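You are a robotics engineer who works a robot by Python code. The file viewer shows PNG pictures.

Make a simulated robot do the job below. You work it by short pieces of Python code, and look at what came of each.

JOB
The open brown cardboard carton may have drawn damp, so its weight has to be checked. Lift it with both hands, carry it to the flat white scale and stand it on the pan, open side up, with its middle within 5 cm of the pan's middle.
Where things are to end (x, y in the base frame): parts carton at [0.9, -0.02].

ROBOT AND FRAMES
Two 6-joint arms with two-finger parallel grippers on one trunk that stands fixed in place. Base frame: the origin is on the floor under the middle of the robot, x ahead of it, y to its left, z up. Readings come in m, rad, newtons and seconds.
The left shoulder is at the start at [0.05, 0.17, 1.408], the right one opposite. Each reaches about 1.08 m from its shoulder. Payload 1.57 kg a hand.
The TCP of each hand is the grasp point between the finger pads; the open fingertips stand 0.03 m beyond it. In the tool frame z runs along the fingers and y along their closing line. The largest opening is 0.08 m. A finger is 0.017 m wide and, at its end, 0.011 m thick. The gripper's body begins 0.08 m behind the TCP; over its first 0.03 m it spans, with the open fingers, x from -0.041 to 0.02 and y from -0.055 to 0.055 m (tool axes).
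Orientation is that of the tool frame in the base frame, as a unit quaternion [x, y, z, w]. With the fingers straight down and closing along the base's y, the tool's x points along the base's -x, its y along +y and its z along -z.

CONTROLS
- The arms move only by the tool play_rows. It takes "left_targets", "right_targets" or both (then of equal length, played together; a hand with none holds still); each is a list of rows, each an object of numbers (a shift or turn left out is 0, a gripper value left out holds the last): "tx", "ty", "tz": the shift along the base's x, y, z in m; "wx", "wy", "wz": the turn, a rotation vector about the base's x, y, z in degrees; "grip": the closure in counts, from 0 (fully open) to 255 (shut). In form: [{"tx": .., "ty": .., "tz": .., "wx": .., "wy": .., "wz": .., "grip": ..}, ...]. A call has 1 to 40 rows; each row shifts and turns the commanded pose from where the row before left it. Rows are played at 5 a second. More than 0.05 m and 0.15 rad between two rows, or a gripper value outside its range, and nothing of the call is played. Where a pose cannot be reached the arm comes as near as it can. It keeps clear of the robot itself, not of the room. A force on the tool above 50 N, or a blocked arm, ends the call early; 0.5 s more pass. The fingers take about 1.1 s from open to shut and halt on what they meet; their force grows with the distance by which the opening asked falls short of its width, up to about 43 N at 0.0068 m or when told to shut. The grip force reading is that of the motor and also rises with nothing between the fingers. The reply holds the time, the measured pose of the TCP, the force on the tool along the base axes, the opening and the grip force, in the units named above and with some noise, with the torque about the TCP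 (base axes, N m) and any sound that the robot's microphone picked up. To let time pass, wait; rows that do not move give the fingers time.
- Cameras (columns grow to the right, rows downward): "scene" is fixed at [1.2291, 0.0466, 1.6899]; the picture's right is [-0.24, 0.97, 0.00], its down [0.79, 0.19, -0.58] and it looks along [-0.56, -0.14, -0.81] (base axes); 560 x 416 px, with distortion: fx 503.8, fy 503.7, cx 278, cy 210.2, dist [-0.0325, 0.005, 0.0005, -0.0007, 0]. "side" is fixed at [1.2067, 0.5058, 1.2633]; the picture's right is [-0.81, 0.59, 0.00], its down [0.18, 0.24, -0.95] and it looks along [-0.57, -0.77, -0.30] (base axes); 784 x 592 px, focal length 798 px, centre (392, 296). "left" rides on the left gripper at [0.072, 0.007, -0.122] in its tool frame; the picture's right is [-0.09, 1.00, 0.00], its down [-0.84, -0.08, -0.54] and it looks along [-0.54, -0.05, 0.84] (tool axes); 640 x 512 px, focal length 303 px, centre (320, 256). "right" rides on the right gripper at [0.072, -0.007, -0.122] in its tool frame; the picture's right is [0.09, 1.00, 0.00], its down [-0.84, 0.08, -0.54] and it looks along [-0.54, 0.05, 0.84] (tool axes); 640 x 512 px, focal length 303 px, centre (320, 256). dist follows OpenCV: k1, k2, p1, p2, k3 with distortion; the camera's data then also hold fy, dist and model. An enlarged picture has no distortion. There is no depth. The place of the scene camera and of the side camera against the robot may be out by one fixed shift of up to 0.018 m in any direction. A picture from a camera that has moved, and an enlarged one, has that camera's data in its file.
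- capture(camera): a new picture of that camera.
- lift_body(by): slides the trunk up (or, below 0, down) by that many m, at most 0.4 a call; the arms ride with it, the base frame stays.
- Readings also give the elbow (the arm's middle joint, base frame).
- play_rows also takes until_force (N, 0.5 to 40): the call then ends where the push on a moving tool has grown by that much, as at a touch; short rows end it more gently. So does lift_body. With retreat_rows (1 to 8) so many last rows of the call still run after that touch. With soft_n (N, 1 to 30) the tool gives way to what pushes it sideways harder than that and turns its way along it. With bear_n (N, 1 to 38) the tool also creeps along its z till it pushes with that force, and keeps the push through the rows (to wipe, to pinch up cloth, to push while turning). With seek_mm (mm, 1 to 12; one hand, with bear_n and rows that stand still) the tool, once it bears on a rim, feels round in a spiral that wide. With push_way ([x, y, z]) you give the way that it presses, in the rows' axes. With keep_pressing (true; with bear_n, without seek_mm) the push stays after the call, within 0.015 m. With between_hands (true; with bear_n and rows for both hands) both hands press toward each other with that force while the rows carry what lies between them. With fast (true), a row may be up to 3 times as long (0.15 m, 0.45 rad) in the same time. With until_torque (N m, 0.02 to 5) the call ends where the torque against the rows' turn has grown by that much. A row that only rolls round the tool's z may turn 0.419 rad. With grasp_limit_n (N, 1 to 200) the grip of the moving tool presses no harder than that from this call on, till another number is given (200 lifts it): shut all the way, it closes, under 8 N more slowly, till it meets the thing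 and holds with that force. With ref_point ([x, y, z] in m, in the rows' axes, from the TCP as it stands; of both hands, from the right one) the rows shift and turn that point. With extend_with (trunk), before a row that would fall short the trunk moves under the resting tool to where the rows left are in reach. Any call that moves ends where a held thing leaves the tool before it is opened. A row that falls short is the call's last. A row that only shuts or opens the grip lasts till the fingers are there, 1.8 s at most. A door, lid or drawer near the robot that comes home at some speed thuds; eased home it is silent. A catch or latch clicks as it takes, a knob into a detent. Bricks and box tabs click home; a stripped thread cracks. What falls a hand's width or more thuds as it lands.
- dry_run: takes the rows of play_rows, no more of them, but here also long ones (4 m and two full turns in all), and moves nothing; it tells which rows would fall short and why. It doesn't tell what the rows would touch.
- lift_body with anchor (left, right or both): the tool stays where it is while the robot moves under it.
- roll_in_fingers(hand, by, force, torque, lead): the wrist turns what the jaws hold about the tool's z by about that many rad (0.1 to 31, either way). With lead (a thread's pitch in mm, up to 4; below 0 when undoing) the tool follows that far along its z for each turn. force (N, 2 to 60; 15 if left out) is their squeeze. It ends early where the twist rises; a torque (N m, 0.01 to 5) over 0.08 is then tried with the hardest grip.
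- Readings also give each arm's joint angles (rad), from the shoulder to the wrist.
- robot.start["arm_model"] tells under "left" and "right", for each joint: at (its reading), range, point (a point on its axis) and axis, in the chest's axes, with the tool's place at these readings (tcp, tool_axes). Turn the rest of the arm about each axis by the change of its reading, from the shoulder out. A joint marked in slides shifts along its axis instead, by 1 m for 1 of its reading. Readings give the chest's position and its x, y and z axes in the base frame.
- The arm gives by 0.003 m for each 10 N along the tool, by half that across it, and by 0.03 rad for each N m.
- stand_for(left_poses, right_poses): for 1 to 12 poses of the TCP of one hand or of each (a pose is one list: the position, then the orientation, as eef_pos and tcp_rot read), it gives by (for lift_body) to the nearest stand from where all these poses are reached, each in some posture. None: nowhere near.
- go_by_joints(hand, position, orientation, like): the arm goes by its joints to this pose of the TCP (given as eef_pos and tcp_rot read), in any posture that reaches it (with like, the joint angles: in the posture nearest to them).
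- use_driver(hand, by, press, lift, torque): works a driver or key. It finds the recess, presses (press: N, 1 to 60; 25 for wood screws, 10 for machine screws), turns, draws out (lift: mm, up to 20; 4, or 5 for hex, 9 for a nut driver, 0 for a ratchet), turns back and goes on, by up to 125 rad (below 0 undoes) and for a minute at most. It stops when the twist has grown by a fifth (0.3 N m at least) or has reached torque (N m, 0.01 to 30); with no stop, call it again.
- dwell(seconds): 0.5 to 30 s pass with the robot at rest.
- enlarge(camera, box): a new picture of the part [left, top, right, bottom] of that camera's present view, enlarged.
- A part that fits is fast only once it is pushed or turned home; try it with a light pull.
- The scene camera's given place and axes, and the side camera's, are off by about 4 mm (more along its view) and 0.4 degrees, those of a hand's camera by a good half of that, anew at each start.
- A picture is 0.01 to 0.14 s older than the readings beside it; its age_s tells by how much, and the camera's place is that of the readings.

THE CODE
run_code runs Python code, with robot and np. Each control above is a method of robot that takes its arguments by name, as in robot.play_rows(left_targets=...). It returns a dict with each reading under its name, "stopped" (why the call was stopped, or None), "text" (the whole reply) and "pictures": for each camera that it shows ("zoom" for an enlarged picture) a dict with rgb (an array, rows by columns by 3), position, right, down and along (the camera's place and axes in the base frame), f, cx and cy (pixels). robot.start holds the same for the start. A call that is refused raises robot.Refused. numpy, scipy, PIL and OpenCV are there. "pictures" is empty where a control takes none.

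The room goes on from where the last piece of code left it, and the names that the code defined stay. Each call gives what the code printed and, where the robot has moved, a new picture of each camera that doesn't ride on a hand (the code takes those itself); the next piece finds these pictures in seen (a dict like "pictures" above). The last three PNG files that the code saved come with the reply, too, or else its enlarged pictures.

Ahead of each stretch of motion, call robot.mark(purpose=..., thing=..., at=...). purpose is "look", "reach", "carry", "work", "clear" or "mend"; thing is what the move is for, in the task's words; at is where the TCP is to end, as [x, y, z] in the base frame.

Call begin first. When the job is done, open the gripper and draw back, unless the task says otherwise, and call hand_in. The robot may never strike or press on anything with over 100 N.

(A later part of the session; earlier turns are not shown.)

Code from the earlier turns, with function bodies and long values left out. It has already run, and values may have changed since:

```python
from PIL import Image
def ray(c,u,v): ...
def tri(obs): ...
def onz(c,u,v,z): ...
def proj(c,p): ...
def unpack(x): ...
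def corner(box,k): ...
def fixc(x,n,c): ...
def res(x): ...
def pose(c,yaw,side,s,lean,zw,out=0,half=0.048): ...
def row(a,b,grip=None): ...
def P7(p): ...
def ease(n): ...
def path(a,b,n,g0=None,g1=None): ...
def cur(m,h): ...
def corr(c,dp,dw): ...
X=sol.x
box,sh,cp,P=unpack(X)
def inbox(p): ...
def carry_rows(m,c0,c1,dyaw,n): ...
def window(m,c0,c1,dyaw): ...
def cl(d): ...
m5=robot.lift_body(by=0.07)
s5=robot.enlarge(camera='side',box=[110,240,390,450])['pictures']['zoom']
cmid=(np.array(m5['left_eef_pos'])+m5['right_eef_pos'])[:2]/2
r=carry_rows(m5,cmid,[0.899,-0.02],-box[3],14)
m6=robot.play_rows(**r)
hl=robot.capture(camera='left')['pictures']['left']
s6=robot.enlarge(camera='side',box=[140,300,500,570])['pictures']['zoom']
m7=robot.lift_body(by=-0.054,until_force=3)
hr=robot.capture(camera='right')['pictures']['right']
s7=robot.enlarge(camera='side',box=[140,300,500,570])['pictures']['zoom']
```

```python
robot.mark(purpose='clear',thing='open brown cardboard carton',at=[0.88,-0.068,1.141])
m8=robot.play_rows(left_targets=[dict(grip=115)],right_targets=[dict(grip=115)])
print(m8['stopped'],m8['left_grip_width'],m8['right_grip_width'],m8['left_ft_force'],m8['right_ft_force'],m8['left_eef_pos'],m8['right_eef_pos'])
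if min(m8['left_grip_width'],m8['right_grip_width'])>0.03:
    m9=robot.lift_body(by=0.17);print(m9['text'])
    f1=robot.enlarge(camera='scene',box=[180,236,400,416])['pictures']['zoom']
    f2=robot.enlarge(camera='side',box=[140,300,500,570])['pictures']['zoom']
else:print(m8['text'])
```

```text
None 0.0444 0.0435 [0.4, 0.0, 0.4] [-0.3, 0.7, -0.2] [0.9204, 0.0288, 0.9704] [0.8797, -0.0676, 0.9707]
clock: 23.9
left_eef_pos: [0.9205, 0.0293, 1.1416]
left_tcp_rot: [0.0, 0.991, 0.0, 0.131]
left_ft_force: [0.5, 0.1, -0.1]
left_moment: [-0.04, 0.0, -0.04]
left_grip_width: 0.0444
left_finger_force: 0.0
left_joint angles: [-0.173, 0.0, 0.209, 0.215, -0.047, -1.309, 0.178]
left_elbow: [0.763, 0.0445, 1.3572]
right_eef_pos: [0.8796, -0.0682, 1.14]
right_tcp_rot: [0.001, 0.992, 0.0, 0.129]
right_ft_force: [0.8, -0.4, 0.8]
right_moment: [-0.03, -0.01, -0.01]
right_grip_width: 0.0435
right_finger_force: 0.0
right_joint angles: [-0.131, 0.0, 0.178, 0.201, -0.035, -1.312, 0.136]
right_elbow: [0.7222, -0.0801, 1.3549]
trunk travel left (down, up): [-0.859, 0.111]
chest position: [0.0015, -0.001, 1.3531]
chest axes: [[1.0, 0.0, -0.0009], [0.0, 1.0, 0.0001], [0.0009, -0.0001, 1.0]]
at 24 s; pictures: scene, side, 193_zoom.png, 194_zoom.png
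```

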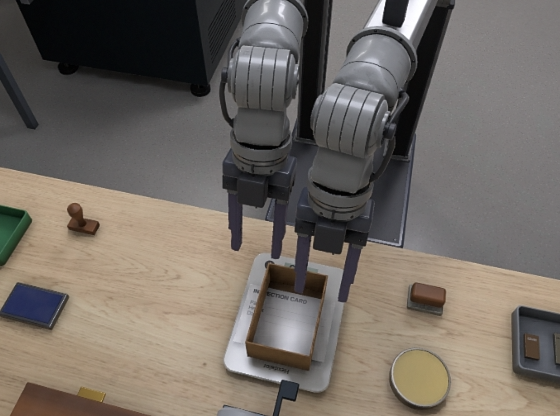

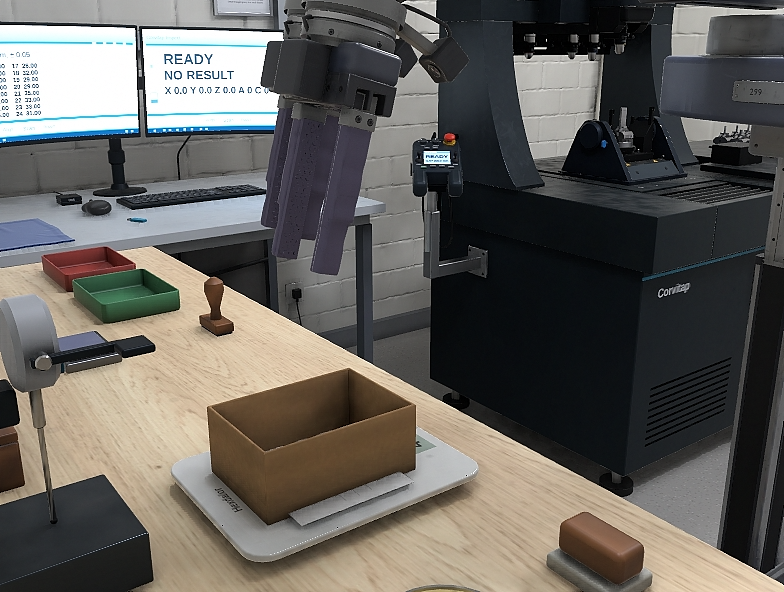

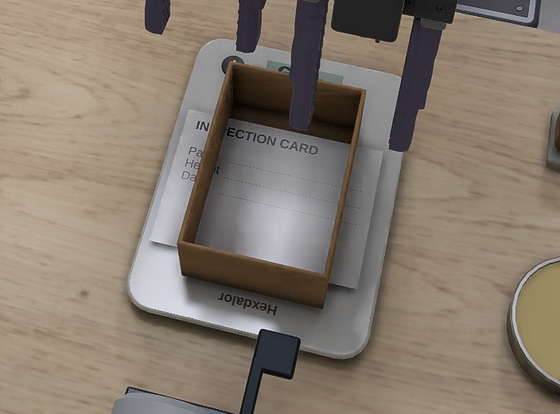

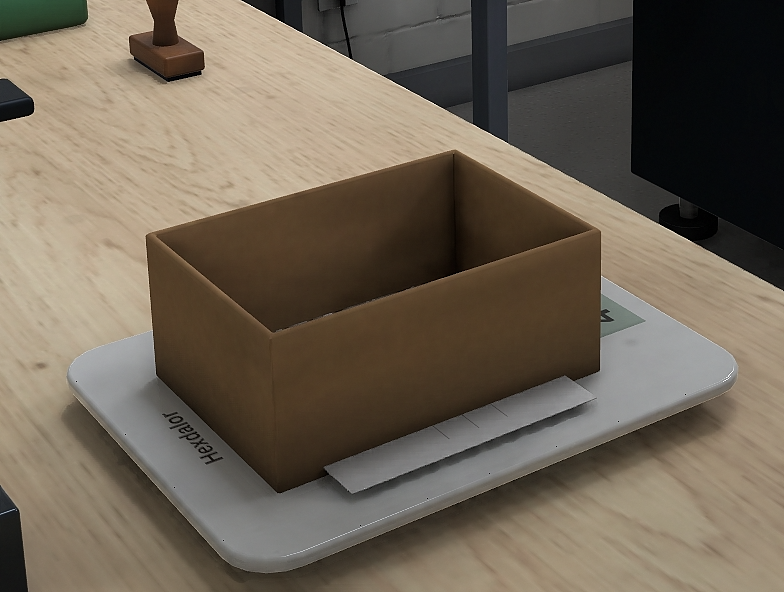

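```python
F1=fixc(X,'scene',f1);F2=fixc(X,'side',f2)
C=[tri([(F1,*a),(F2,*b)])[0] for a,b in[((177,243),(146,234)),((329,277),(272,335)),((366,89),(601,230)),((231,62),(455,150))]]
print(np.array(C),np.mean(C,0))
E=np.array([onz(F1,*uv,0.914) for uv in[(193,62),(129,282),(225,39),(392,74),(412,100),(371,336),(150,313),(338,358)]]);print('pan middle',(E.min(0)+E.max(0))/2)
hr=robot.capture(camera='right')['pictures']['right'];Image.fromarray(hr['rgb']).save('r.png')
e=robot.enlarge(camera='scene',box=[255,235,349,305])['pictures']['zoom'];Image.fromarray(e['rgb']).save('s.png')
```

```text
[[ 0.9722 -0.0705  0.9739]
 [ 0.9717  0.0304  0.975 ]
 [ 0.8303  0.0292  0.9731]
 [ 0.8318 -0.0696  0.9736]] [ 0.9015 -0.0201  0.9739]
pan middle [ 0.8911 -0.0213  0.914 ]
at 24 s; pictures: r.png, s.png
```

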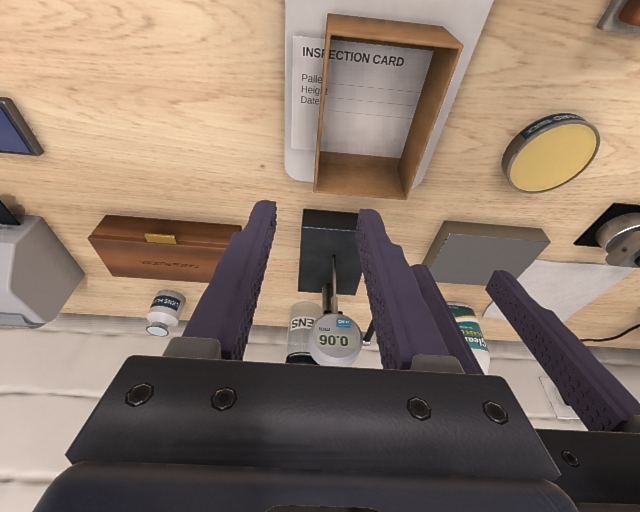

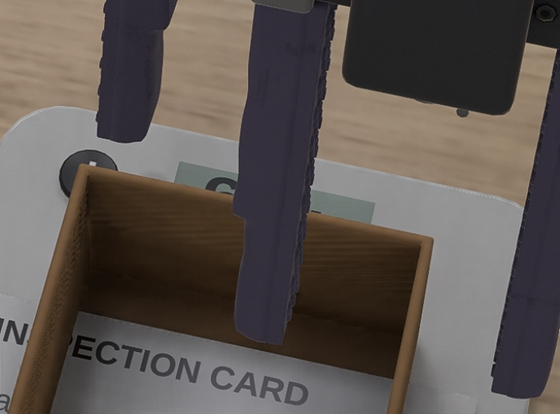

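Request:
hand_in()

```text
Handed in.
```

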